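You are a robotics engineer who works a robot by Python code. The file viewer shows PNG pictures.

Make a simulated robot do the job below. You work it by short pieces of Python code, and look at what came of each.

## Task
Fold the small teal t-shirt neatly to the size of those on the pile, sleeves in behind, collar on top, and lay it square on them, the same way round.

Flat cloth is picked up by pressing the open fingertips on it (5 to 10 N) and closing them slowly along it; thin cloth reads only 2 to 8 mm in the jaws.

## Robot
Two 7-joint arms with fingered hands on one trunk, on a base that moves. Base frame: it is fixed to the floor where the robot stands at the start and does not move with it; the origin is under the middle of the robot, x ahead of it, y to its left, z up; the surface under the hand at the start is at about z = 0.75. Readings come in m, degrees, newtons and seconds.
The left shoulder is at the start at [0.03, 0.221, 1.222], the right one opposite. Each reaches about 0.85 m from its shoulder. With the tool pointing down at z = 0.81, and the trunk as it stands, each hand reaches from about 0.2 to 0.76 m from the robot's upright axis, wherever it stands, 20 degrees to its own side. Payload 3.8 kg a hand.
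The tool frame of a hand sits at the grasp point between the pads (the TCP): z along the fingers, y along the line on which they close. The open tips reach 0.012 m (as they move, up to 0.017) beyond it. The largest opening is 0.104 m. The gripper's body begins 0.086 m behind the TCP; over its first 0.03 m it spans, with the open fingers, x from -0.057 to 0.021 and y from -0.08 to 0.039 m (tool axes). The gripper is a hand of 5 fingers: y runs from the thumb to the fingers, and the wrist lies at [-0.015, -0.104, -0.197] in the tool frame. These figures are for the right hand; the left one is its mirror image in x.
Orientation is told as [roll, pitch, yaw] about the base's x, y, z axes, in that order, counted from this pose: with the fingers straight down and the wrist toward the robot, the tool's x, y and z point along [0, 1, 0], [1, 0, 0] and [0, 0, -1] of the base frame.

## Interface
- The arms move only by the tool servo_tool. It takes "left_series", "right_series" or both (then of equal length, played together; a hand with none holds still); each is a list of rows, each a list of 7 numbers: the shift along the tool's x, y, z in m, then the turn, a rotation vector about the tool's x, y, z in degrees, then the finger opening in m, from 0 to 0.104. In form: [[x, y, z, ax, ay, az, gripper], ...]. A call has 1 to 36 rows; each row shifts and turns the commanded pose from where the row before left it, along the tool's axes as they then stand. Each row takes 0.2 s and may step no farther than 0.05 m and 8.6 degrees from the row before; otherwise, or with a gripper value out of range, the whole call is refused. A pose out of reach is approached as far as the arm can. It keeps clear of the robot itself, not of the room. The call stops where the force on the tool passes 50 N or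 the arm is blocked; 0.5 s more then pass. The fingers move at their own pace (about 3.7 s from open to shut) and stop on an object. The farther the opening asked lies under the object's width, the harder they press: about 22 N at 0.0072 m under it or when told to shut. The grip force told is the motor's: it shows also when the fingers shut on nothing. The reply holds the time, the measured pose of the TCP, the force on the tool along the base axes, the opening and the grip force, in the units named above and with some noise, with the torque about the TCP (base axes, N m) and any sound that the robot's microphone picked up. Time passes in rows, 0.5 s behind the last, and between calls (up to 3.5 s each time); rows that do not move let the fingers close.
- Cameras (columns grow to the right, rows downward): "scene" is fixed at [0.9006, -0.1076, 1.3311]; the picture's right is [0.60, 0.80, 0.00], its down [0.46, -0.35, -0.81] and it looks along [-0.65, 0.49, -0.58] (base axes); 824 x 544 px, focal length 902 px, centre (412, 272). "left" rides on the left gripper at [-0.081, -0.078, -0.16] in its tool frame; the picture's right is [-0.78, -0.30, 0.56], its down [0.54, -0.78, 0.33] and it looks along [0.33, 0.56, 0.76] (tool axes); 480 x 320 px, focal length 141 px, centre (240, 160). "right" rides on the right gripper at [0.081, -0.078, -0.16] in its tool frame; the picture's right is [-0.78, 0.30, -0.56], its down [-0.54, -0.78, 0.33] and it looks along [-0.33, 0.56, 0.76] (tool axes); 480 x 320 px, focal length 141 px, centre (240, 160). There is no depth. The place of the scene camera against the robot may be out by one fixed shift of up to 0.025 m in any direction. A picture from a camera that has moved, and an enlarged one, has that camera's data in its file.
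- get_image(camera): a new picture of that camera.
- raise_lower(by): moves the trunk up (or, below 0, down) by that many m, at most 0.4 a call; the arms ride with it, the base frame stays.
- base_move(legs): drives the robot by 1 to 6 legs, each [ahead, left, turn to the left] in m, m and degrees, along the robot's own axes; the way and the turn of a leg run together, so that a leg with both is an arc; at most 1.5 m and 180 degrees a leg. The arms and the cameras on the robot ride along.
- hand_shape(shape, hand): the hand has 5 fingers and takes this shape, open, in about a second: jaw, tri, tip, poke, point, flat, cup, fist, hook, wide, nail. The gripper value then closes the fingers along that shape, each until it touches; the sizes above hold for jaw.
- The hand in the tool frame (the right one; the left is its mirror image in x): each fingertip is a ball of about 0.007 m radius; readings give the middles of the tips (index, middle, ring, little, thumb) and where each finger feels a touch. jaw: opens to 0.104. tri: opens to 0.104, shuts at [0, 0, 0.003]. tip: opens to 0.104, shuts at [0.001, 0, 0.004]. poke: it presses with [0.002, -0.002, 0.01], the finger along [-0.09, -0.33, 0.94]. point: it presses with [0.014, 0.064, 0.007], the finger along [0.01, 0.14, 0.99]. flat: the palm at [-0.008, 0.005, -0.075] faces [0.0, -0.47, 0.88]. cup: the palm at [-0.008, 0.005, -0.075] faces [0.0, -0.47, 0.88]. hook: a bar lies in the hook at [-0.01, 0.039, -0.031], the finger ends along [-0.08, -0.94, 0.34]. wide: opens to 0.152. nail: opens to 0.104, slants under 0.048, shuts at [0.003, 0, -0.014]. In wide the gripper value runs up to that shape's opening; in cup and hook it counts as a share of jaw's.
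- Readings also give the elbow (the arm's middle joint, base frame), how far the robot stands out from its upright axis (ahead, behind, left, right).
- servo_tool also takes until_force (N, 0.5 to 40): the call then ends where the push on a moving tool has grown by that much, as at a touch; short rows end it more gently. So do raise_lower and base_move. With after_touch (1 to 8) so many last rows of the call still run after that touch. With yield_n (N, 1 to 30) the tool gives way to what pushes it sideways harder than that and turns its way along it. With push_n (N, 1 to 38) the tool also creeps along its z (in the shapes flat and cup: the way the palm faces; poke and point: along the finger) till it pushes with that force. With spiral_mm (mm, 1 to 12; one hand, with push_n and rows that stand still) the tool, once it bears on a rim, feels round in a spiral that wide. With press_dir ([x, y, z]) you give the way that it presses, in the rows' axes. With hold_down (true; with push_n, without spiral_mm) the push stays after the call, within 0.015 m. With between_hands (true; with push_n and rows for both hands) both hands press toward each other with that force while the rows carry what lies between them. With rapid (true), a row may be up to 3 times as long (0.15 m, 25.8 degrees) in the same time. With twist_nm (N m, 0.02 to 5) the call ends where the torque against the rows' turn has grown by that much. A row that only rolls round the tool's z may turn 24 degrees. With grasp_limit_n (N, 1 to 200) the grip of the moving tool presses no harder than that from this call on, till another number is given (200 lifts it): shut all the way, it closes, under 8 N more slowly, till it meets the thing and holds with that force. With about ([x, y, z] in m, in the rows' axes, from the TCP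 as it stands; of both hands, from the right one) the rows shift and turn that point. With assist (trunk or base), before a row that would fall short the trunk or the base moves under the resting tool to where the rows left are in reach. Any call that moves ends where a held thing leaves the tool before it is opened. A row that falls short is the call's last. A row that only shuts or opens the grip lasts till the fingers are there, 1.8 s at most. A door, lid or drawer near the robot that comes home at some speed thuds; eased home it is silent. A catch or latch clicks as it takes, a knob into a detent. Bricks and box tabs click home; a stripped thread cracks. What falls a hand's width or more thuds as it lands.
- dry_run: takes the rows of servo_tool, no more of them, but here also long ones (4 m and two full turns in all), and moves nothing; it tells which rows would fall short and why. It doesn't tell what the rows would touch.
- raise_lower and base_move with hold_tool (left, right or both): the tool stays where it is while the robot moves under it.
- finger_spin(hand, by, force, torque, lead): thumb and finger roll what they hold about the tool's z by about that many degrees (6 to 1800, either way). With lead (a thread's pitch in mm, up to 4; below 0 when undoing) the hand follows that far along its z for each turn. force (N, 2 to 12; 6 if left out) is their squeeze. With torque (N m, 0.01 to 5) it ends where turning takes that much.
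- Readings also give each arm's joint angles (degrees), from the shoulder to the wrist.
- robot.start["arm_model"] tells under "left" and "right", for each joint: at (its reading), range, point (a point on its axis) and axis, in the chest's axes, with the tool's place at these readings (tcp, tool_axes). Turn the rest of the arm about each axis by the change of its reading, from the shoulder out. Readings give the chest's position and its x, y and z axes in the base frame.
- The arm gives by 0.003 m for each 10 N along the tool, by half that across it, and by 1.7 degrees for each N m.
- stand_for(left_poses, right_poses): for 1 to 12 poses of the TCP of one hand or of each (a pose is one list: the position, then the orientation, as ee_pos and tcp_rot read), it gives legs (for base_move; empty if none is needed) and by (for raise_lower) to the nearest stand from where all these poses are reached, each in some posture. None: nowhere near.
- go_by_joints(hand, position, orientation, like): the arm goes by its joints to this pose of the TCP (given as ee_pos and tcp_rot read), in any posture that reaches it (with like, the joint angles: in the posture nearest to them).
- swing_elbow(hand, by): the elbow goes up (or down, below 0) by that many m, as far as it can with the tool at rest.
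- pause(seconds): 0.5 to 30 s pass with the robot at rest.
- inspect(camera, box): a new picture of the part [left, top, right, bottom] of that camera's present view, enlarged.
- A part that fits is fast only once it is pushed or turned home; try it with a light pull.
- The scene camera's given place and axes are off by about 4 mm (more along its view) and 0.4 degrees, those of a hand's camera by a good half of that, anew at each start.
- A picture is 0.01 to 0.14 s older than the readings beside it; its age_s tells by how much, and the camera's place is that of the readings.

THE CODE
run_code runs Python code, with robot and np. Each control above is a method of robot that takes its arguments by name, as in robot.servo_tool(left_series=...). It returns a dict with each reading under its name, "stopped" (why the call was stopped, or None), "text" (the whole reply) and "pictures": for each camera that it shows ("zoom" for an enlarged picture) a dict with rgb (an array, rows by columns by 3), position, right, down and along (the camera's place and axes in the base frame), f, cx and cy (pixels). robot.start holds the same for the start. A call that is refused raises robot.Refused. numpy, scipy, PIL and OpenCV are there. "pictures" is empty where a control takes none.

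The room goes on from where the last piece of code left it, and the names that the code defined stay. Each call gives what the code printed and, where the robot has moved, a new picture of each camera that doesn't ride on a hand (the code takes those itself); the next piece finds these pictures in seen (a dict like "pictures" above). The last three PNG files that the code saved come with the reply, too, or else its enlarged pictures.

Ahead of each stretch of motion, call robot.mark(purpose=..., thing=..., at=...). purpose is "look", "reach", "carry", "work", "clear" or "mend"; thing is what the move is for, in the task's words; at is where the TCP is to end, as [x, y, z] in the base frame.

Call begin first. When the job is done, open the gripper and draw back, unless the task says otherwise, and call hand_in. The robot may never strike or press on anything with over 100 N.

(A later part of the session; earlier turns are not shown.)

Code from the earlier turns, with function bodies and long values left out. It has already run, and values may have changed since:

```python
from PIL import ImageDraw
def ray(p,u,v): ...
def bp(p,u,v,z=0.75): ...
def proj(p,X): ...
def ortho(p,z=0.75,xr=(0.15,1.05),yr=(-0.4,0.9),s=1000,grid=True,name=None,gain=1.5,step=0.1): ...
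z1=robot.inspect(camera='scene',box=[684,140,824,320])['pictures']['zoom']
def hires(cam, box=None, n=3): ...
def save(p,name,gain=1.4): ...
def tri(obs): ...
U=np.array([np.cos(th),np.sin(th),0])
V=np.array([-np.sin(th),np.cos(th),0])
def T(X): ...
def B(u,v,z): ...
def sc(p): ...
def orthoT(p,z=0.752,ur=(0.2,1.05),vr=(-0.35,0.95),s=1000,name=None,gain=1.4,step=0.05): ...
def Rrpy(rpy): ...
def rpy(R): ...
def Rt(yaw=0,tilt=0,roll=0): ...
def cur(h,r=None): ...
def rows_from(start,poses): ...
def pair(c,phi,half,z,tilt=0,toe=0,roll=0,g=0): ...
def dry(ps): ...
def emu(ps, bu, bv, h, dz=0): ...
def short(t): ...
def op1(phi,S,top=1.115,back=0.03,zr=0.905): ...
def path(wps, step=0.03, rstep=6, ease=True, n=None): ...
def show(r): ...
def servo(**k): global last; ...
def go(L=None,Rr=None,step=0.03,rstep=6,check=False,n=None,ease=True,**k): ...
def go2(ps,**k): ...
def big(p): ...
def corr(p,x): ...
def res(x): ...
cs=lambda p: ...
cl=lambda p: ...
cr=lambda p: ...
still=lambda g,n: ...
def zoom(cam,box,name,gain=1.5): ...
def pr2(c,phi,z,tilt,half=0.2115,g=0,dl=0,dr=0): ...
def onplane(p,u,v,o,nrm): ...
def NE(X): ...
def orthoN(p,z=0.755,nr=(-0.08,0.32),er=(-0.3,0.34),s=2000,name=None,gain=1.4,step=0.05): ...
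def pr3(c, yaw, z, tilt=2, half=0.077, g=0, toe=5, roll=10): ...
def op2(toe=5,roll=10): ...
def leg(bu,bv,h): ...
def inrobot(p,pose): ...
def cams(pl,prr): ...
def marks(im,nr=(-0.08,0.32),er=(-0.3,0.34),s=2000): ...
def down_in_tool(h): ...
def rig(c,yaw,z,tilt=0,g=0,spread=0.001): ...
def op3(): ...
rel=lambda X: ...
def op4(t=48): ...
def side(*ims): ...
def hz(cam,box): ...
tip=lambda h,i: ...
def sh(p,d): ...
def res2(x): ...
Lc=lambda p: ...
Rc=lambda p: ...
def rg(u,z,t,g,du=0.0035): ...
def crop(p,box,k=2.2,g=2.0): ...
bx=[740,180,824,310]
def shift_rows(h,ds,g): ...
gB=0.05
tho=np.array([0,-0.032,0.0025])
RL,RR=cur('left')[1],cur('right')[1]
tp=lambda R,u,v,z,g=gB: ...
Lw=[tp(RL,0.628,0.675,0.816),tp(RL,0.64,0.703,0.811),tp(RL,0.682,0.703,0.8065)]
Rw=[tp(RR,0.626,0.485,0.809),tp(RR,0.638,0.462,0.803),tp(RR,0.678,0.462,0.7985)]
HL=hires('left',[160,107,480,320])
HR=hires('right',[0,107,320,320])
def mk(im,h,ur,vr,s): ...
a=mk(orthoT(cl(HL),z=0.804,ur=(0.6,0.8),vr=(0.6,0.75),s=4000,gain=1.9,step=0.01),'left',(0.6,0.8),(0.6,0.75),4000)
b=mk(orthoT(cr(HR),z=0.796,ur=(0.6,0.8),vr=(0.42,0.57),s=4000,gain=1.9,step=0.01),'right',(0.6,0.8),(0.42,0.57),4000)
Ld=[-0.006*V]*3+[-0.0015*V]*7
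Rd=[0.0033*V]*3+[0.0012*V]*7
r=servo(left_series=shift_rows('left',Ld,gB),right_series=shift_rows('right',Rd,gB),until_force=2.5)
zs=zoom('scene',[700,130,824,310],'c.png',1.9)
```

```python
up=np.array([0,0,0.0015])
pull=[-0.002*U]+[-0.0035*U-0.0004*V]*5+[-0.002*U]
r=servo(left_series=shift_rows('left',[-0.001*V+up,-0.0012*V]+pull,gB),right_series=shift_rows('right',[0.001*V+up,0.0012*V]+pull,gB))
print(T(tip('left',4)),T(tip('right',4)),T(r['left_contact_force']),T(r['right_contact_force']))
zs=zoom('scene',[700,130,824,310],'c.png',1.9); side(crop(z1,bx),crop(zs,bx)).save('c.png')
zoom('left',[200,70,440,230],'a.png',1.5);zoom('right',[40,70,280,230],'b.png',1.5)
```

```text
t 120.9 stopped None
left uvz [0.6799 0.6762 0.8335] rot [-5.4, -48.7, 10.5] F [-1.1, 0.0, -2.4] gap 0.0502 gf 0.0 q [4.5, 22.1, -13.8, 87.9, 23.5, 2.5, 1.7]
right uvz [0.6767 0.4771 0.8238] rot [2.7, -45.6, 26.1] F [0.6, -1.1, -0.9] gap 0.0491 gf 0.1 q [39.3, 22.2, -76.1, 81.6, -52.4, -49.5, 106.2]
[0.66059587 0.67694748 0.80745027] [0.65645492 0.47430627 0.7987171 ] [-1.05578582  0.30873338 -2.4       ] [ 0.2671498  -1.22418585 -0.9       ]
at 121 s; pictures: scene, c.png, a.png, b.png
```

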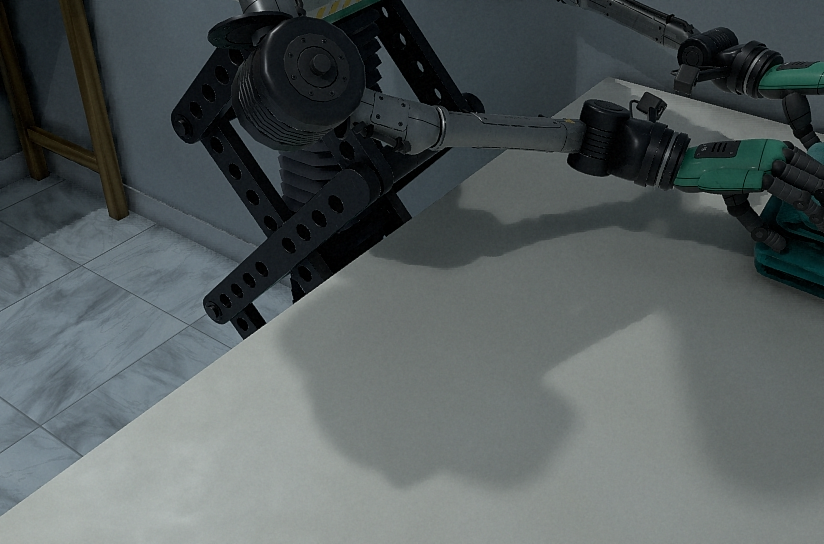

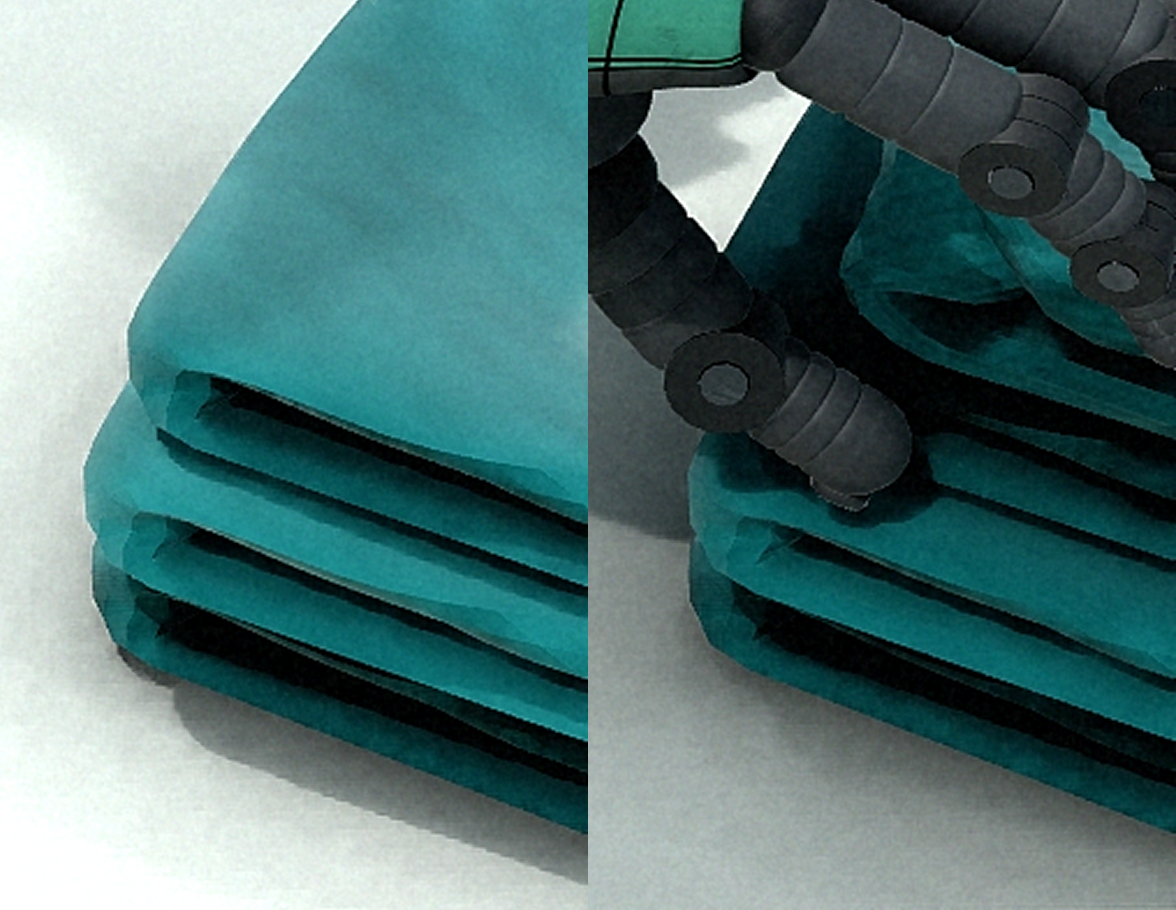

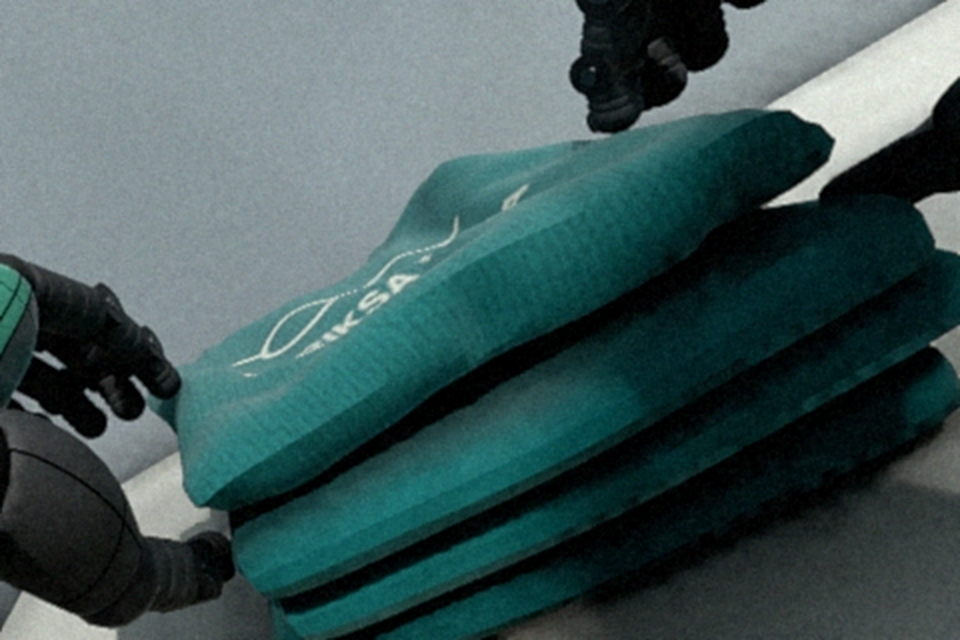

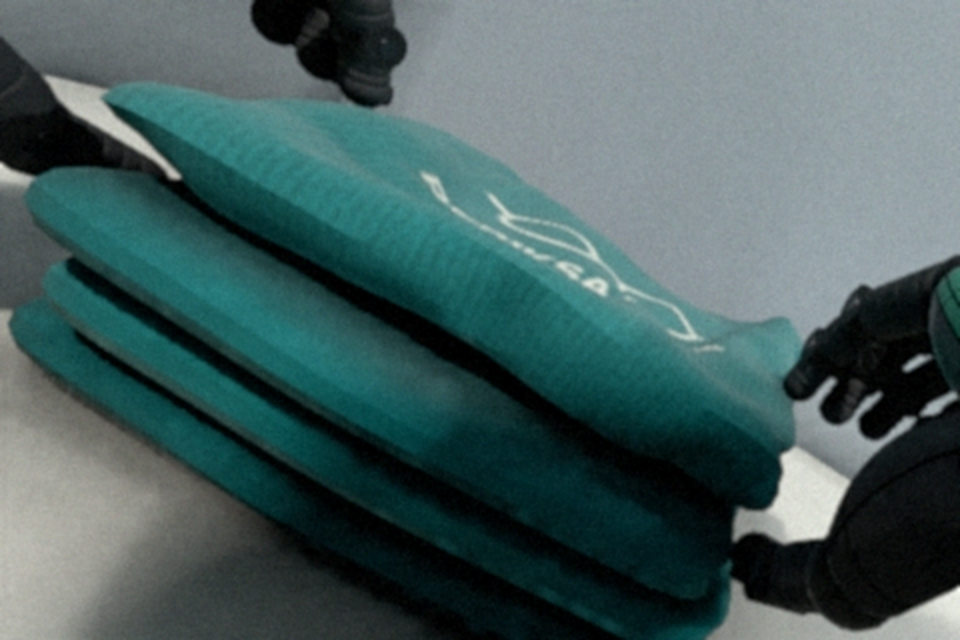

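```python
gC=0.035; thoC=np.array([0,-0.0245,0.0025])
tq=lambda R,u,v,z,g:(B(u,v,z)-R@np.array([0,-(g/2+0.007),0.0025]),R,g)
Lw=[tq(RL,0.662,0.680,0.8065,gB),tq(RL,0.660,0.690,0.808,gB),tq(RL,0.625,0.683,0.824,0.042),tq(RL,0.615,0.652,0.828,gC),(B(0.658,0.650,0.847),RL,gC)]
Rw=[tq(RR,0.658,0.472,0.798,gB),tq(RR,0.656,0.463,0.80,gB),tq(RR,0.622,0.472,0.815,0.042),tq(RR,0.613,0.505,0.818,gC),(B(0.659,0.509,0.837),RR,gC)]
robot.mark(purpose='mend',thing='small teal t-shirt',at=list(Lw[-1][0]))
r=go(Lw,Rw,step=0.012); print(T(tip('left',4)),T(tip('right',4)))
zs=zoom('scene',[700,130,824,310],'c.png',1.9); side(crop(z1,bx),crop(zs,bx)).save('c.png')
za=zoom('left',[200,90,410,230],'a.png',1.5);zb=zoom('right',[70,90,280,230],'b.png',1.5)
```

```text
rows 13 every row is in reach
t 124.1 stopped None
left uvz [0.6579 0.6497 0.8477] rot [-5.5, -48.7, 10.7] F [-1.1, -1.5, -1.3] gap 0.0372 gf 0.2 q [-0.9, 16.8, -10.5, 95.7, 20.3, -1.8, -1.1]
right uvz [0.6585 0.5092 0.8373] rot [2.8, -45.6, 25.9] F [-0.7, 0.0, -0.7] gap 0.0361 gf 0.0 q [38.1, 18.9, -75.7, 83.8, -51.1, -53.0, 101.2]
[0.64232908 0.65065152 0.8262432 ] [0.6427664  0.50695127 0.81685182]
at 124 s; pictures: scene, c.png, a.png, b.png
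```

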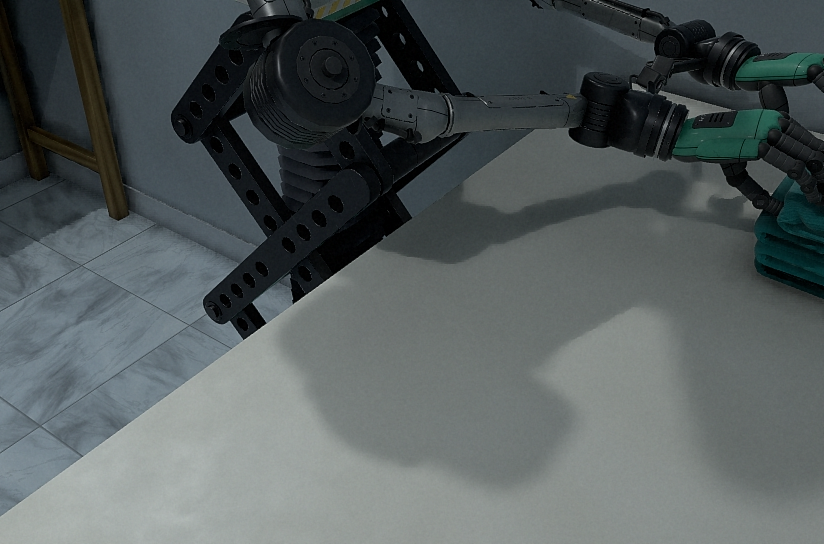

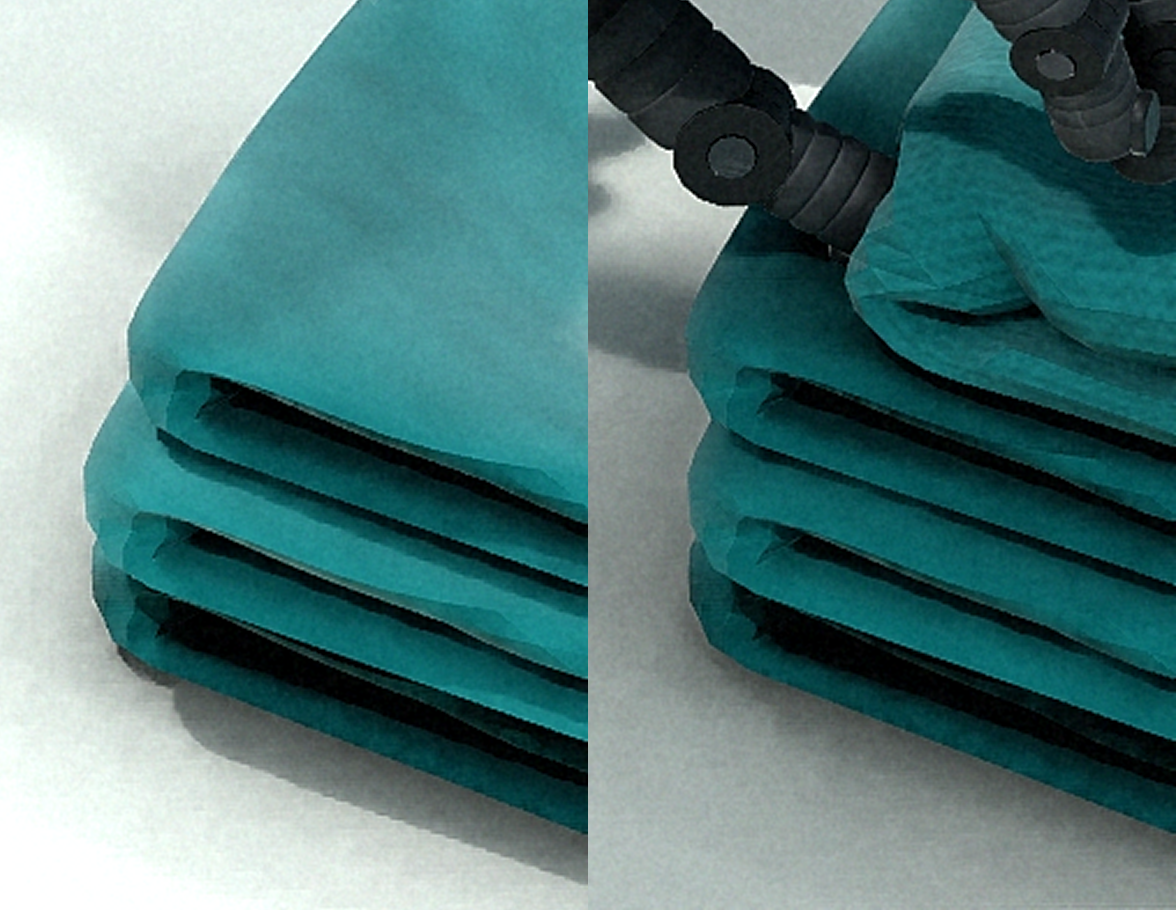

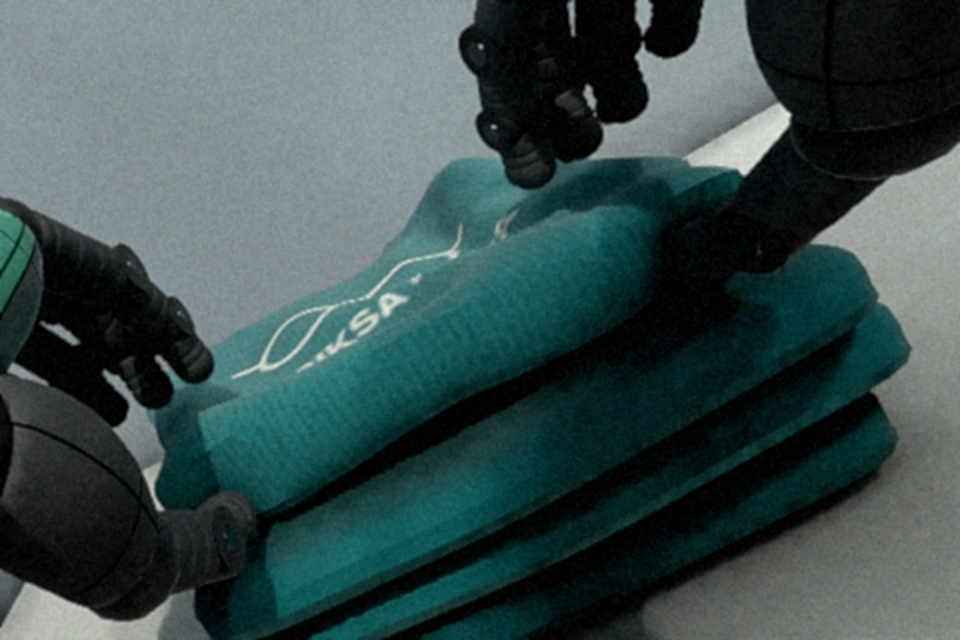

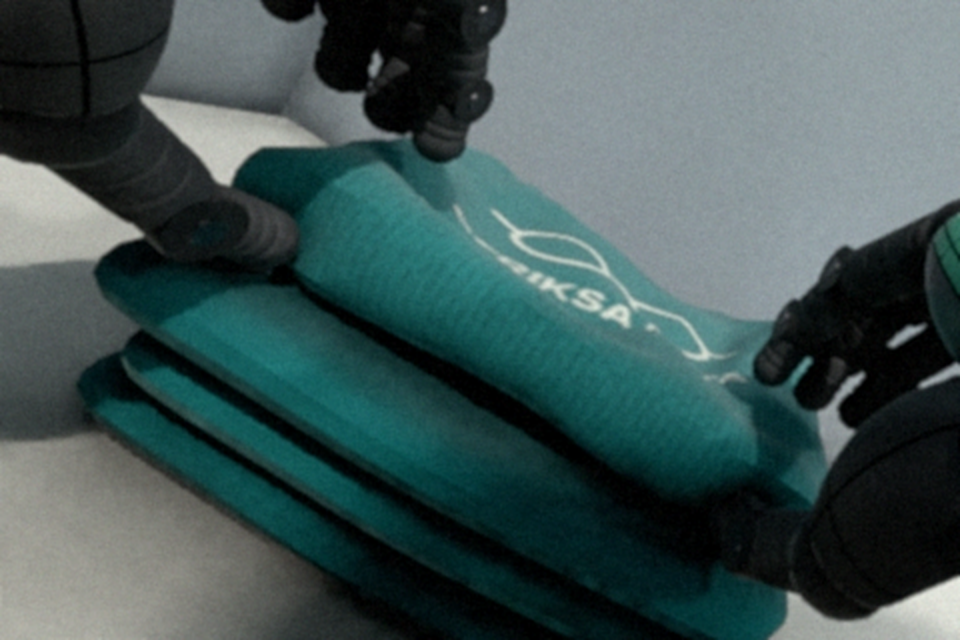

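```python
def print_u(p,a,b,L=0.124,k=2):
    da=ray(p,a[0]/k,a[1]/k); db=ray(p,b[0]/k,b[1]/k); da=da/(da@U); db=db/(db@U); t=L/abs((da-db)@V); return (T(np.array(p['position'])+da*t).round(4),T(np.array(p['position'])+db*t).round(4))
print(print_u(cl(za),(232,377),(462,226)),print_u(cr(zb),(493,209),(730,355)))
gs=[0.030,0.025,0.020,0.015,0.0,0.0,0.0]
dz=[-0.0014]*5+[0,0]
def cl_rows(h): R=cur(h)[1]; return [[*map(float,R.T@np.array([0,0,d])),0,0,0,g] for g,d in zip(gs,dz)]
r=servo(left_series=cl_rows('left'),right_series=cl_rows('right'))
zs=zoom('scene',[700,130,824,310],'c.png',1.9); side(crop(z1,bx),crop(zs,bx)).save('c.png')
za=zoom('left',[200,90,410,230],'a.png',1.5);zb=zoom('right',[70,90,280,230],'b.png',1.5)
```

```text
(array([0.7764, 0.6481, 0.8305]), array([0.7764, 0.5241, 0.835 ])) (array([0.7663, 0.647 , 0.8262]), array([0.7663, 0.523 , 0.8291]))
t 126.1 stopped None
left uvz [0.6575 0.6497 0.84  ] rot [-5.4, -48.7, 10.7] F [-0.6, -1.6, -1.2] gap 0.0124 gf 21.8 q [-0.7, 16.9, -11.0, 94.4, 20.3, -0.6, -1.1]
right uvz [0.6586 0.5095 0.8308] rot [2.8, -45.6, 25.9] F [-0.6, 0.0, 0.3] gap 0.0 gf 10.4 q [38.8, 18.6, -77.2, 82.5, -51.5, -53.3, 103.0]
at 127 s; pictures: scene, c.png, a.png, b.png
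```

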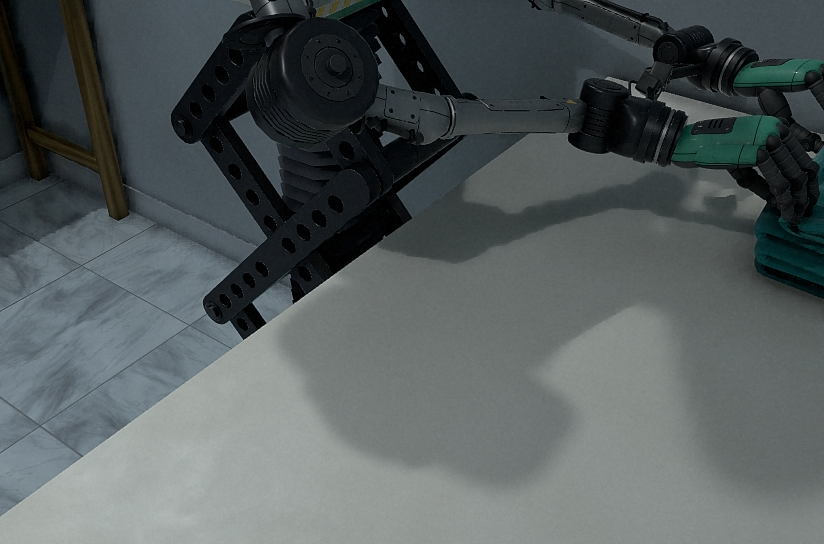

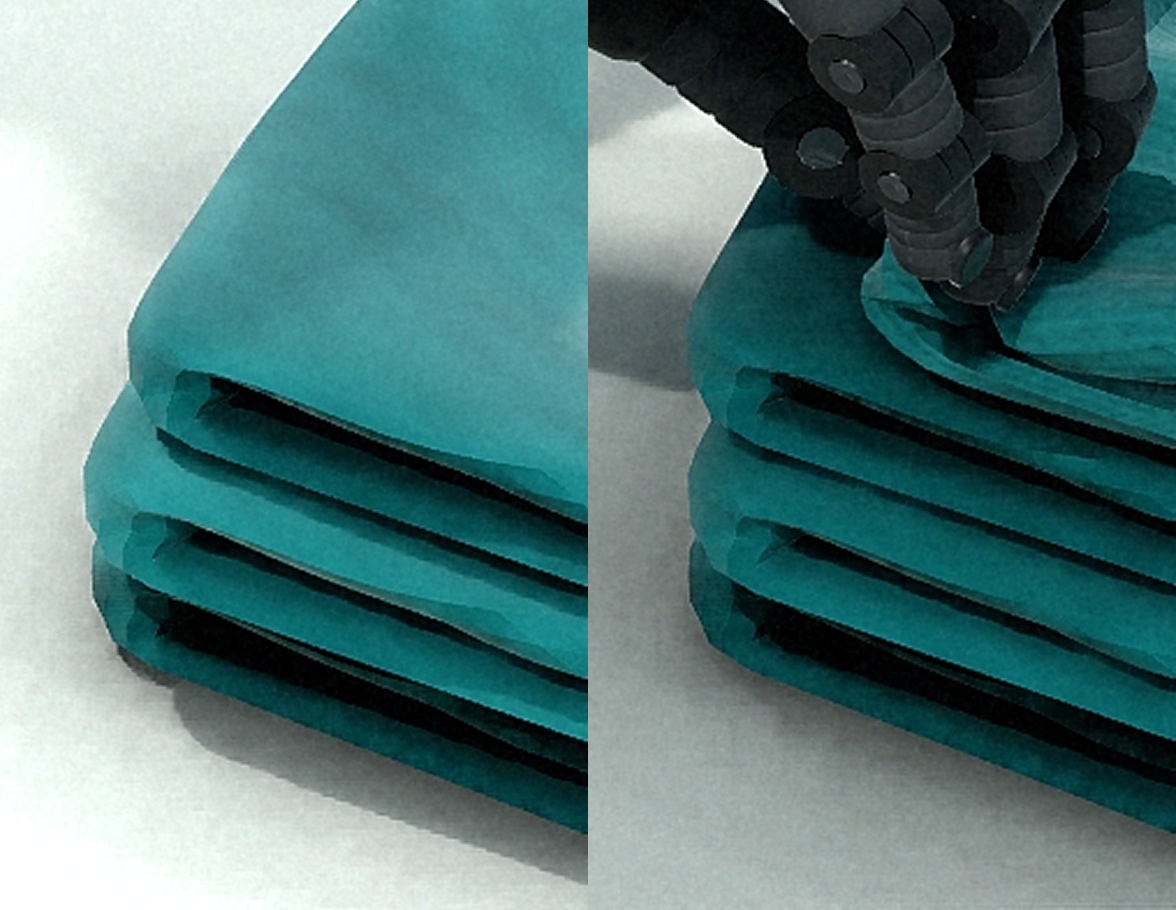

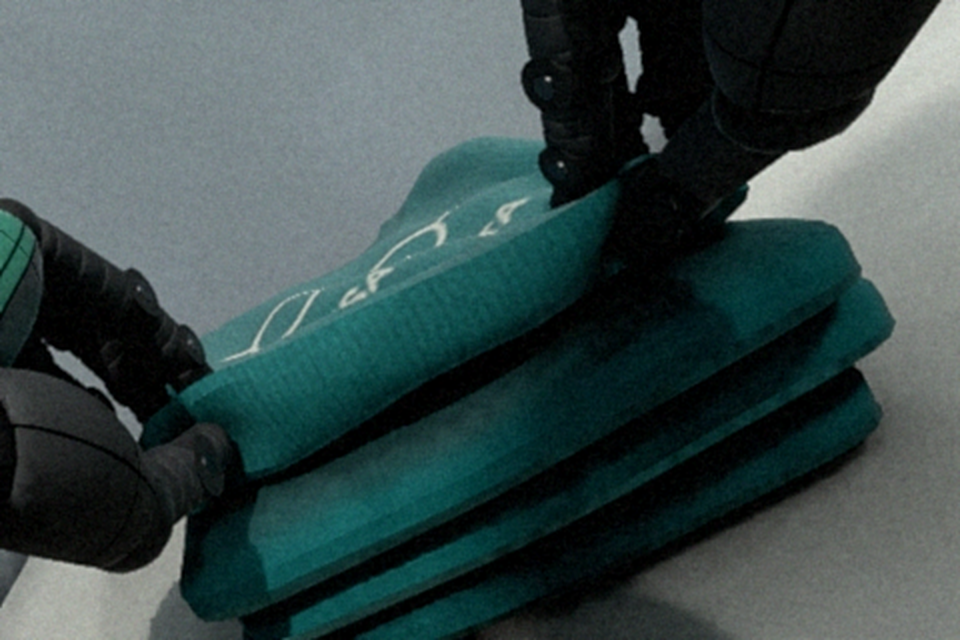

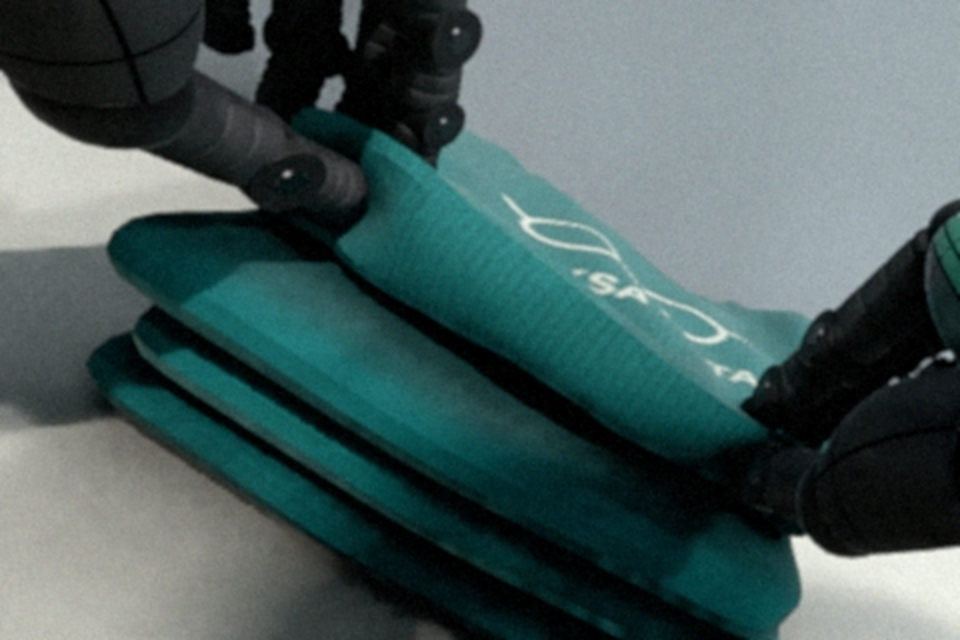

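```python
robot.mark(purpose='mend',thing='small teal t-shirt',at=list(cur('left')[0]-0.026*U))
ds=[np.array([0,0,0.002]),np.array([0,0,0.002])-0.002*U]+[-0.004*U]*5+[-0.003*U]
r=servo(left_series=shift_rows('left',ds,0.0),right_series=shift_rows('right',ds,0.0))
zs=zoom('scene',[700,130,824,310],'c.png',1.9); side(crop(z1,bx),crop(zs,bx)).save('c.png')
za=zoom('left',[200,90,410,230],'a.png',1.5);zb=zoom('right',[70,90,280,230],'b.png',1.5)
```

```text
t 128.9 stopped None
left uvz [0.6332 0.6495 0.8433] rot [-5.4, -48.7, 10.7] F [-0.2, -0.9, -1.3] gap 0.0061 gf 22.2 q [-5.8, 16.9, -9.4, 99.7, 19.8, -1.1, -1.4]
right uvz [0.634  0.5096 0.8342] rot [2.8, -45.7, 25.9] F [0.6, 0.2, -0.6] gap 0.0 gf 22.0 q [36.4, 20.4, -77.4, 87.8, -52.1, -56.1, 101.0]
at 130 s; pictures: scene, c.png, a.png, b.png
```

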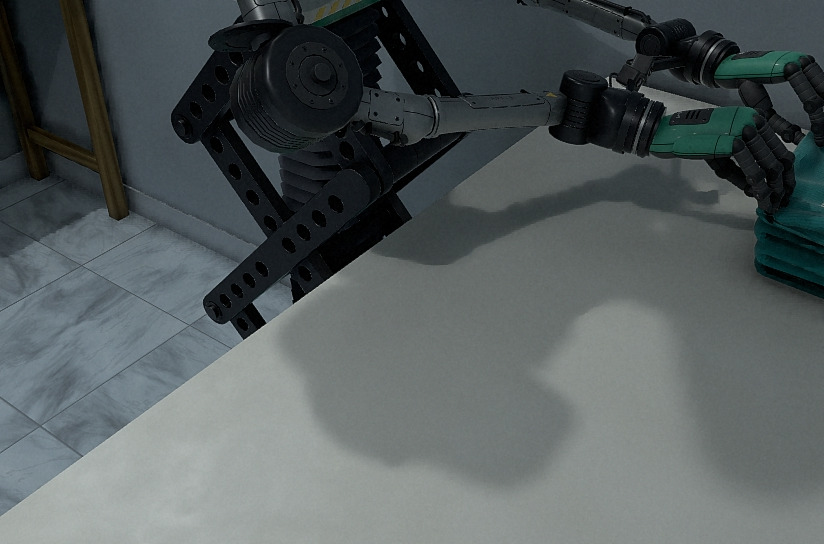

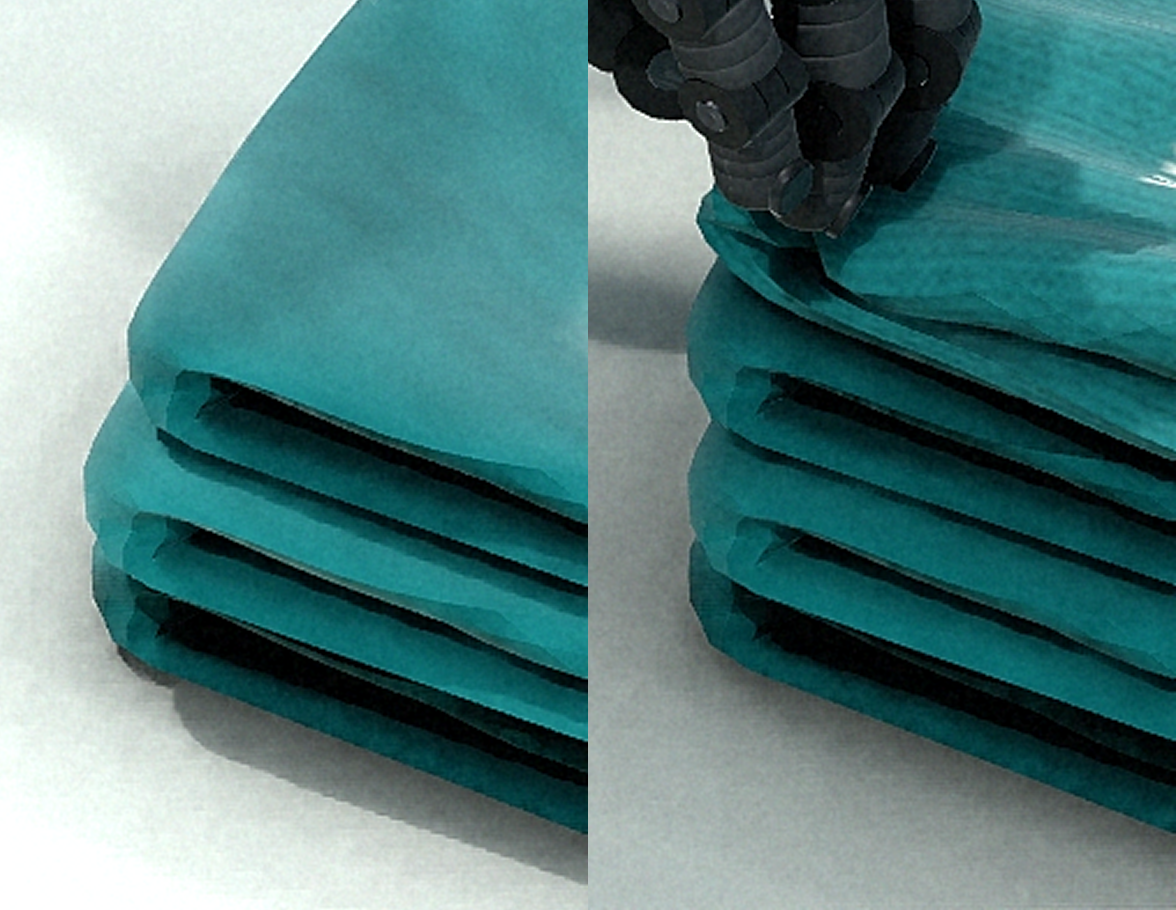

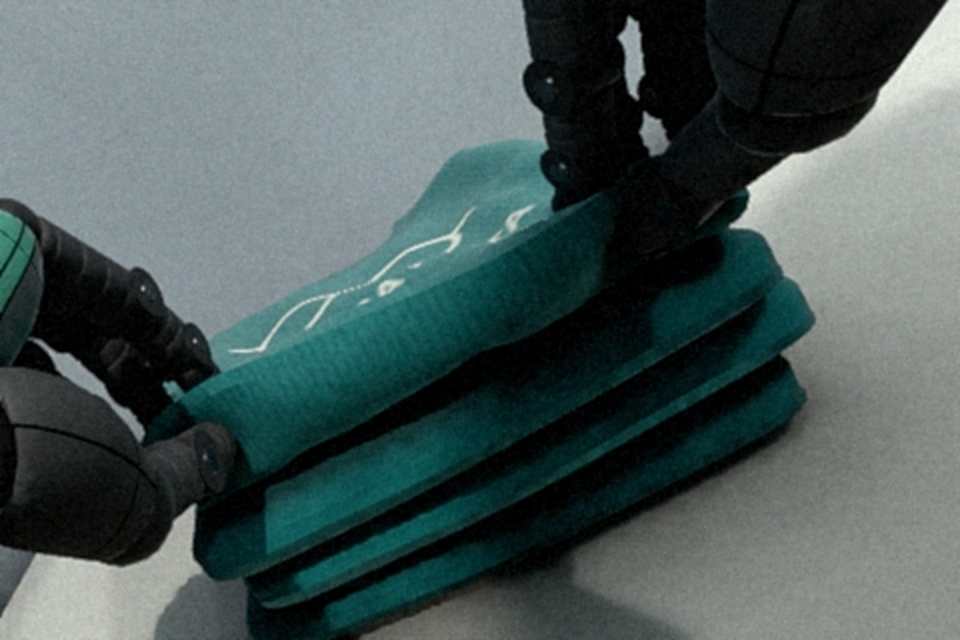

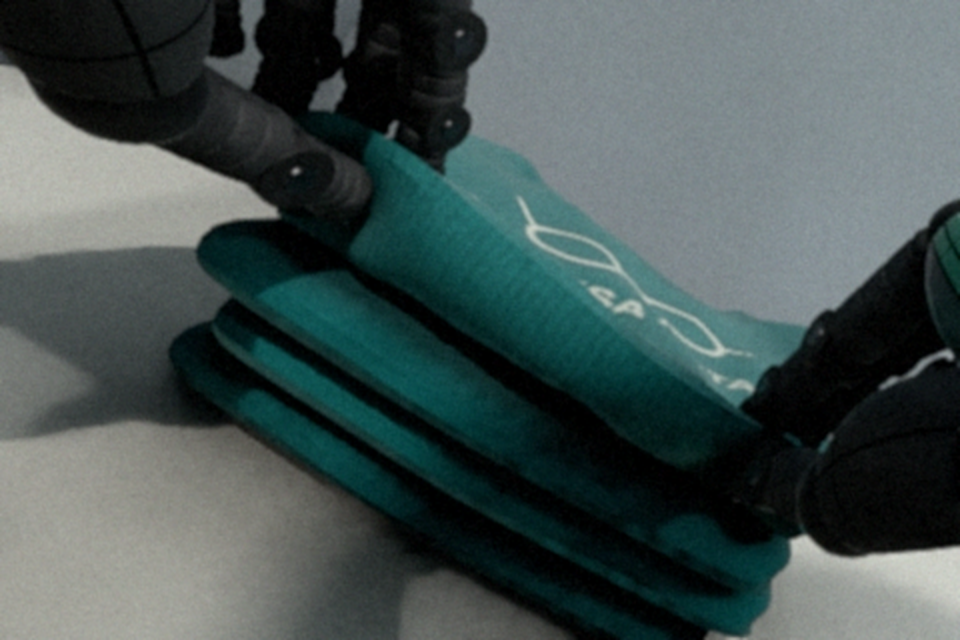

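```python
print(print_u(cl(za),(231,351),(473,209)),print_u(cr(zb),(519,198),(751,354)))
print('A of MATA',T(onplane(cs(zs),*[(c-d)*zs['f']/901.7+e for c,d,e in zip((740+(1160-588)/7,180+180/7),(412,272),(zs['cx'],zs['cy']))],np.array([0,0,0.833]),np.array([0,0,1.]))))
```

```text
(array([0.7491, 0.6412, 0.8382]), array([0.7491, 0.5172, 0.8355])) (array([0.7402, 0.6396, 0.8338]), array([0.7402, 0.5156, 0.832 ]))
A of MATA [0.68365844 0.52990307 0.833     ]
at 130 s; pictures: none, as the robot has not moved
```

```python
robot.mark(purpose='clear',thing='small teal t-shirt',at=list(B(0.62,0.65,1.04)))
r=servo(left_series=still(0.026,1),right_series=still(0.026,1))
pl,prr=cur('left')[0],cur('right')[0]
Lw=[(pl-0.025*U+[0,0,0.008],RL,0.034),(pl-0.04*U+[0,0,0.05],Rt(-5,40,-5),0.045),(B(0.66,0.66,1.04),Rt(-5,14,-5),0.06)]
Rw=[(prr-0.025*U+[0,0,0.008],RR,0.034),(prr-0.04*U-0.01*V+[0,0,0.05],Rt(9,38,3),0.045),(B(0.78,0.33,0.98),Rt(10,8,3),0.06)]
r=go(Lw,Rw,step=0.028,rstep=5); print(r['stands out'],T(r['left_elbow']))
HL=hires('left',[160,0,480,320]); HR=hires('right',[0,0,320,320]); save(HL,'a.png',1.3); save(HR,'b.png',1.3)
side(orthoT(cl(HL),z=0.825,ur=(0.58,0.95),vr=(0.42,0.75),s=2000,gain=1.7),orthoT(cr(HR),z=0.825,ur=(0.58,0.95),vr=(0.42,0.75),s=2000,gain=1.7)).save('c.png')
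```

```text
t 130.9 stopped None
left uvz [0.6335 0.6494 0.8435] rot [-5.4, -48.7, 10.6] F [-0.4, -1.1, -1.5] gap 0.0262 gf 0.0 q [-5.8, 16.9, -9.4, 99.7, 19.8, -1.1, -1.4]
right uvz [0.634  0.5095 0.834 ] rot [2.8, -45.6, 25.9] F [0.1, -0.1, -0.7] gap 0.0273 gf 0.0 q [36.4, 20.4, -77.3, 87.8, -52.0, -56.1, 101.0]
rows 16 every row is in reach
t 134.7 stopped None
left uvz [0.6595 0.6602 1.0407] rot [-4.9, -13.8, 11.5] F [-0.8, -0.8, -0.6] gap 0.0601 gf 0.1 q [31.4, 14.0, -4.8, 112.5, 19.9, -86.4, 7.9]
right uvz [0.7796 0.329  0.9803] rot [3.2, -7.9, 26.2] F [-0.1, -0.5, -0.1] gap 0.0582 gf 0.0 q [65.9, 31.3, -55.9, 76.1, 43.1, -59.6, 31.2]
[0.74, 0.36, 0.35, 0.43] [0.27551461 0.74658082 0.983     ]
at 135 s; pictures: scene, a.png, b.png, c.png
```

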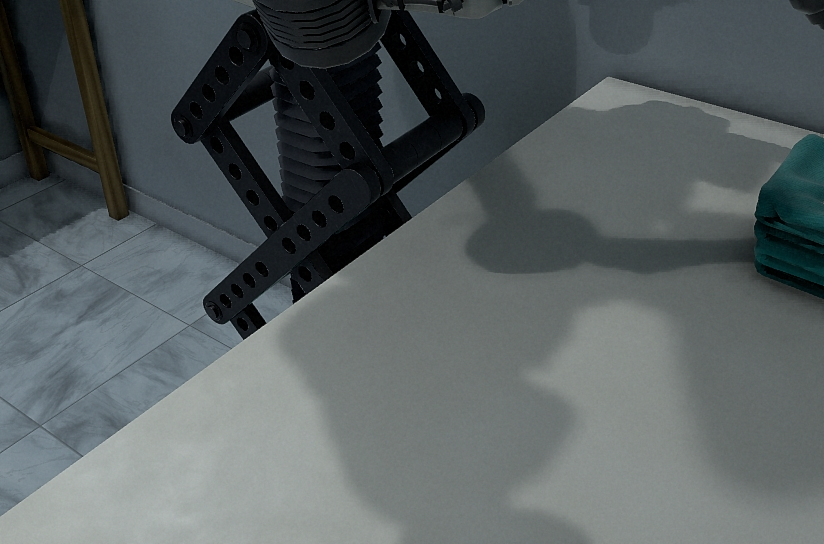

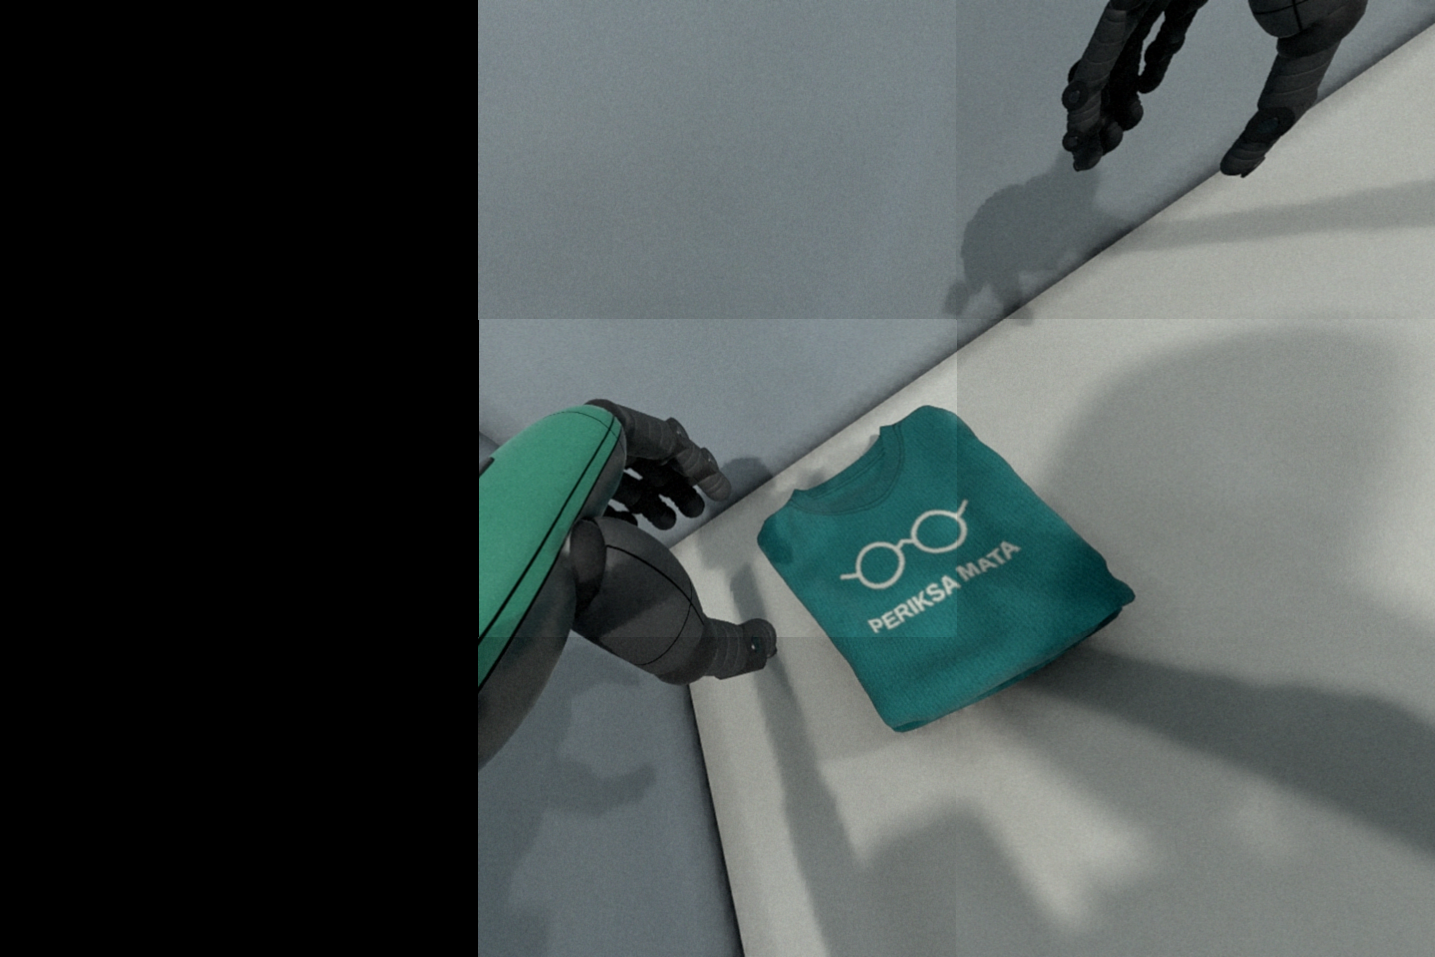

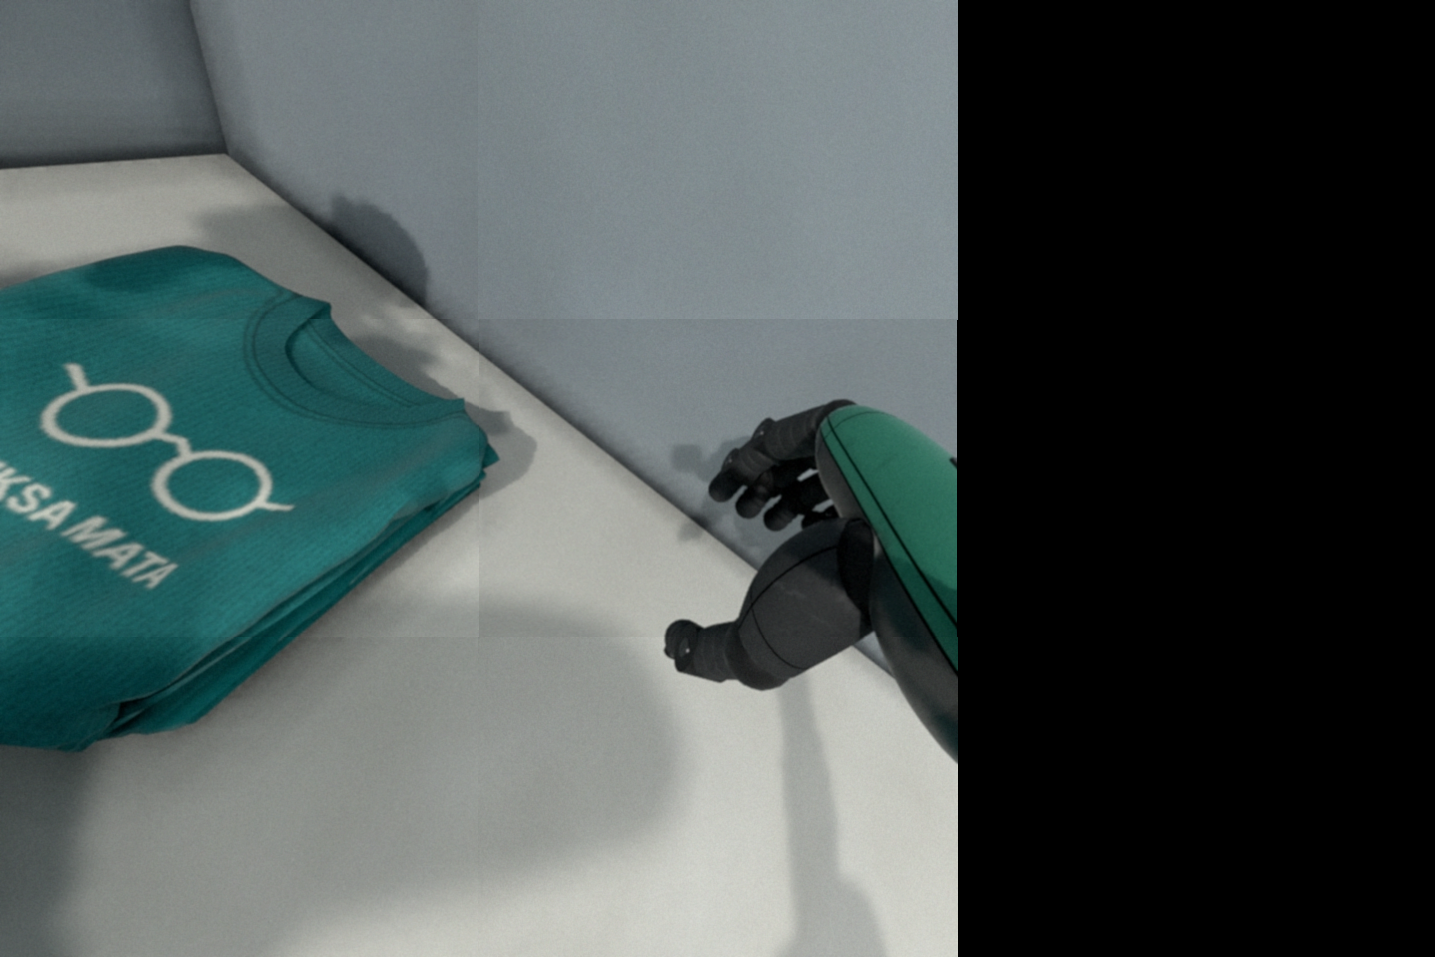

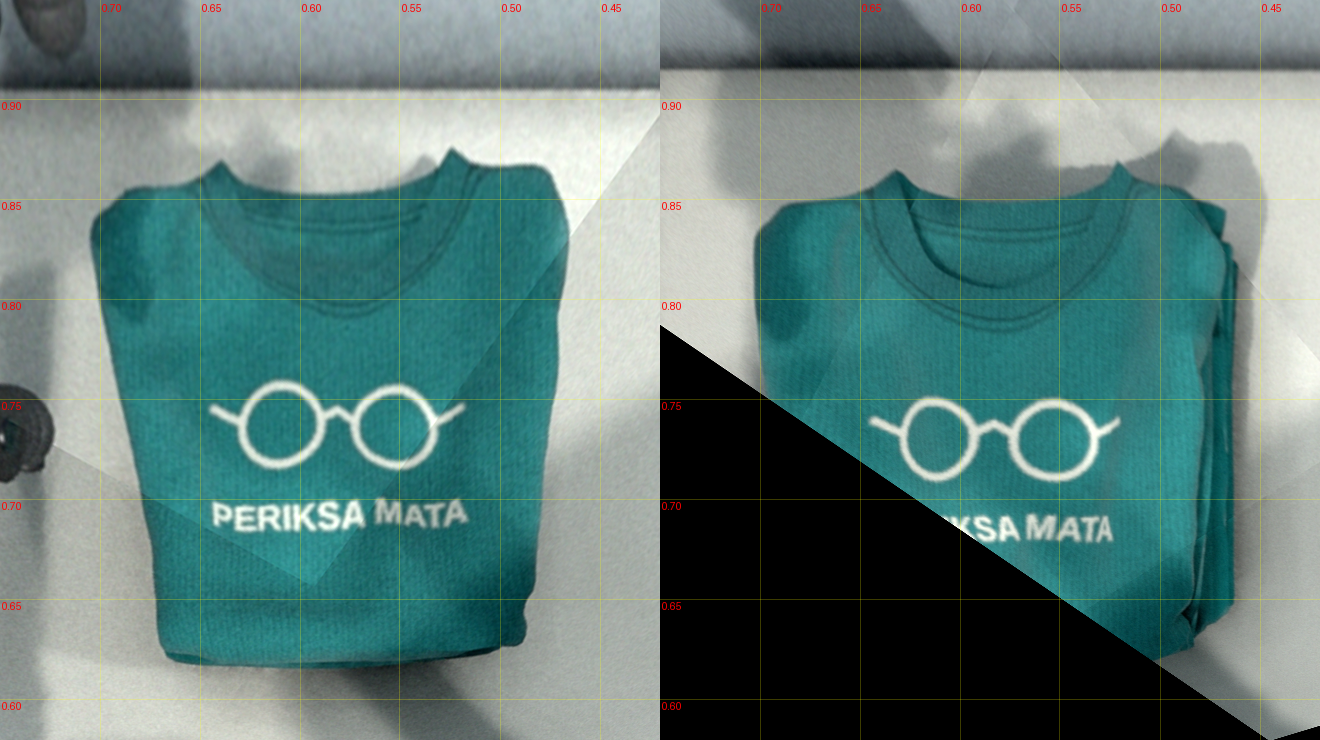

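```python
gT=0.046
def tuck(ut):
    Lw=[tq(RL,ut-0.05,0.715,0.90,gT),tq(RL,ut,0.722,0.8255,gT)]
    Rw=[tq(RR,ut-0.03,0.43,0.88,gT),tq(RR,ut,0.443,0.8175,gT)]
    return Lw,Rw
for ut in(0.83,0.815,0.80):
    Lw,Rw=tuck(ut); go(Lw+[tq(RL,ut,0.678,0.8255,gT)],Rw+[tq(RR,ut,0.484,0.8175,gT)],check=True)
for nm,a,b in(('colL',(795,489),(330,303)),('colR',(881,426),(464,399)),('tL',(841,577),(66,366)),('tR',(967,501),(292,508)),('shL',(760,535),(190,247)),('shR',(935,407),(485,435))):
    X,e=tri([(cl(HL),*a),(cr(HR),*b)]); print(nm,T(X).round(3),e)
zoom('right',[60,110,200,250],'a.png',1.6)
```

```text
rows 14 right : row 13, 14 (row 13: the arm is stretched; short by 0.017 m and 0.0 degrees; the last pose is in reach with the trunk moved by -0.1 m
rows 14 every row is in reach
rows 14 every row is in reach
colL [0.872 0.639 0.818] [array([1.5, 1.2]), array([ 1.1, -2.7])]
colR [0.873 0.523 0.823] [array([2.2, 1.5]), array([ 1.3, -3.3])]
tL [0.74  0.643 0.83 ] [array([2.8, 2. ]), array([ 2.8, -5.2])]
tR [0.741 0.519 0.83 ] [array([2.2, 1.1]), array([ 1.5, -3.1])]
shL [0.834 0.696 0.83 ] [array([1.2, 1.1]), array([ 1.1, -2.4])]
shR [0.84  0.48  0.846] [array([-2. , -1.2]), array([-1.1,  2.8])]
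at 135 s; pictures: scene, a.png
```

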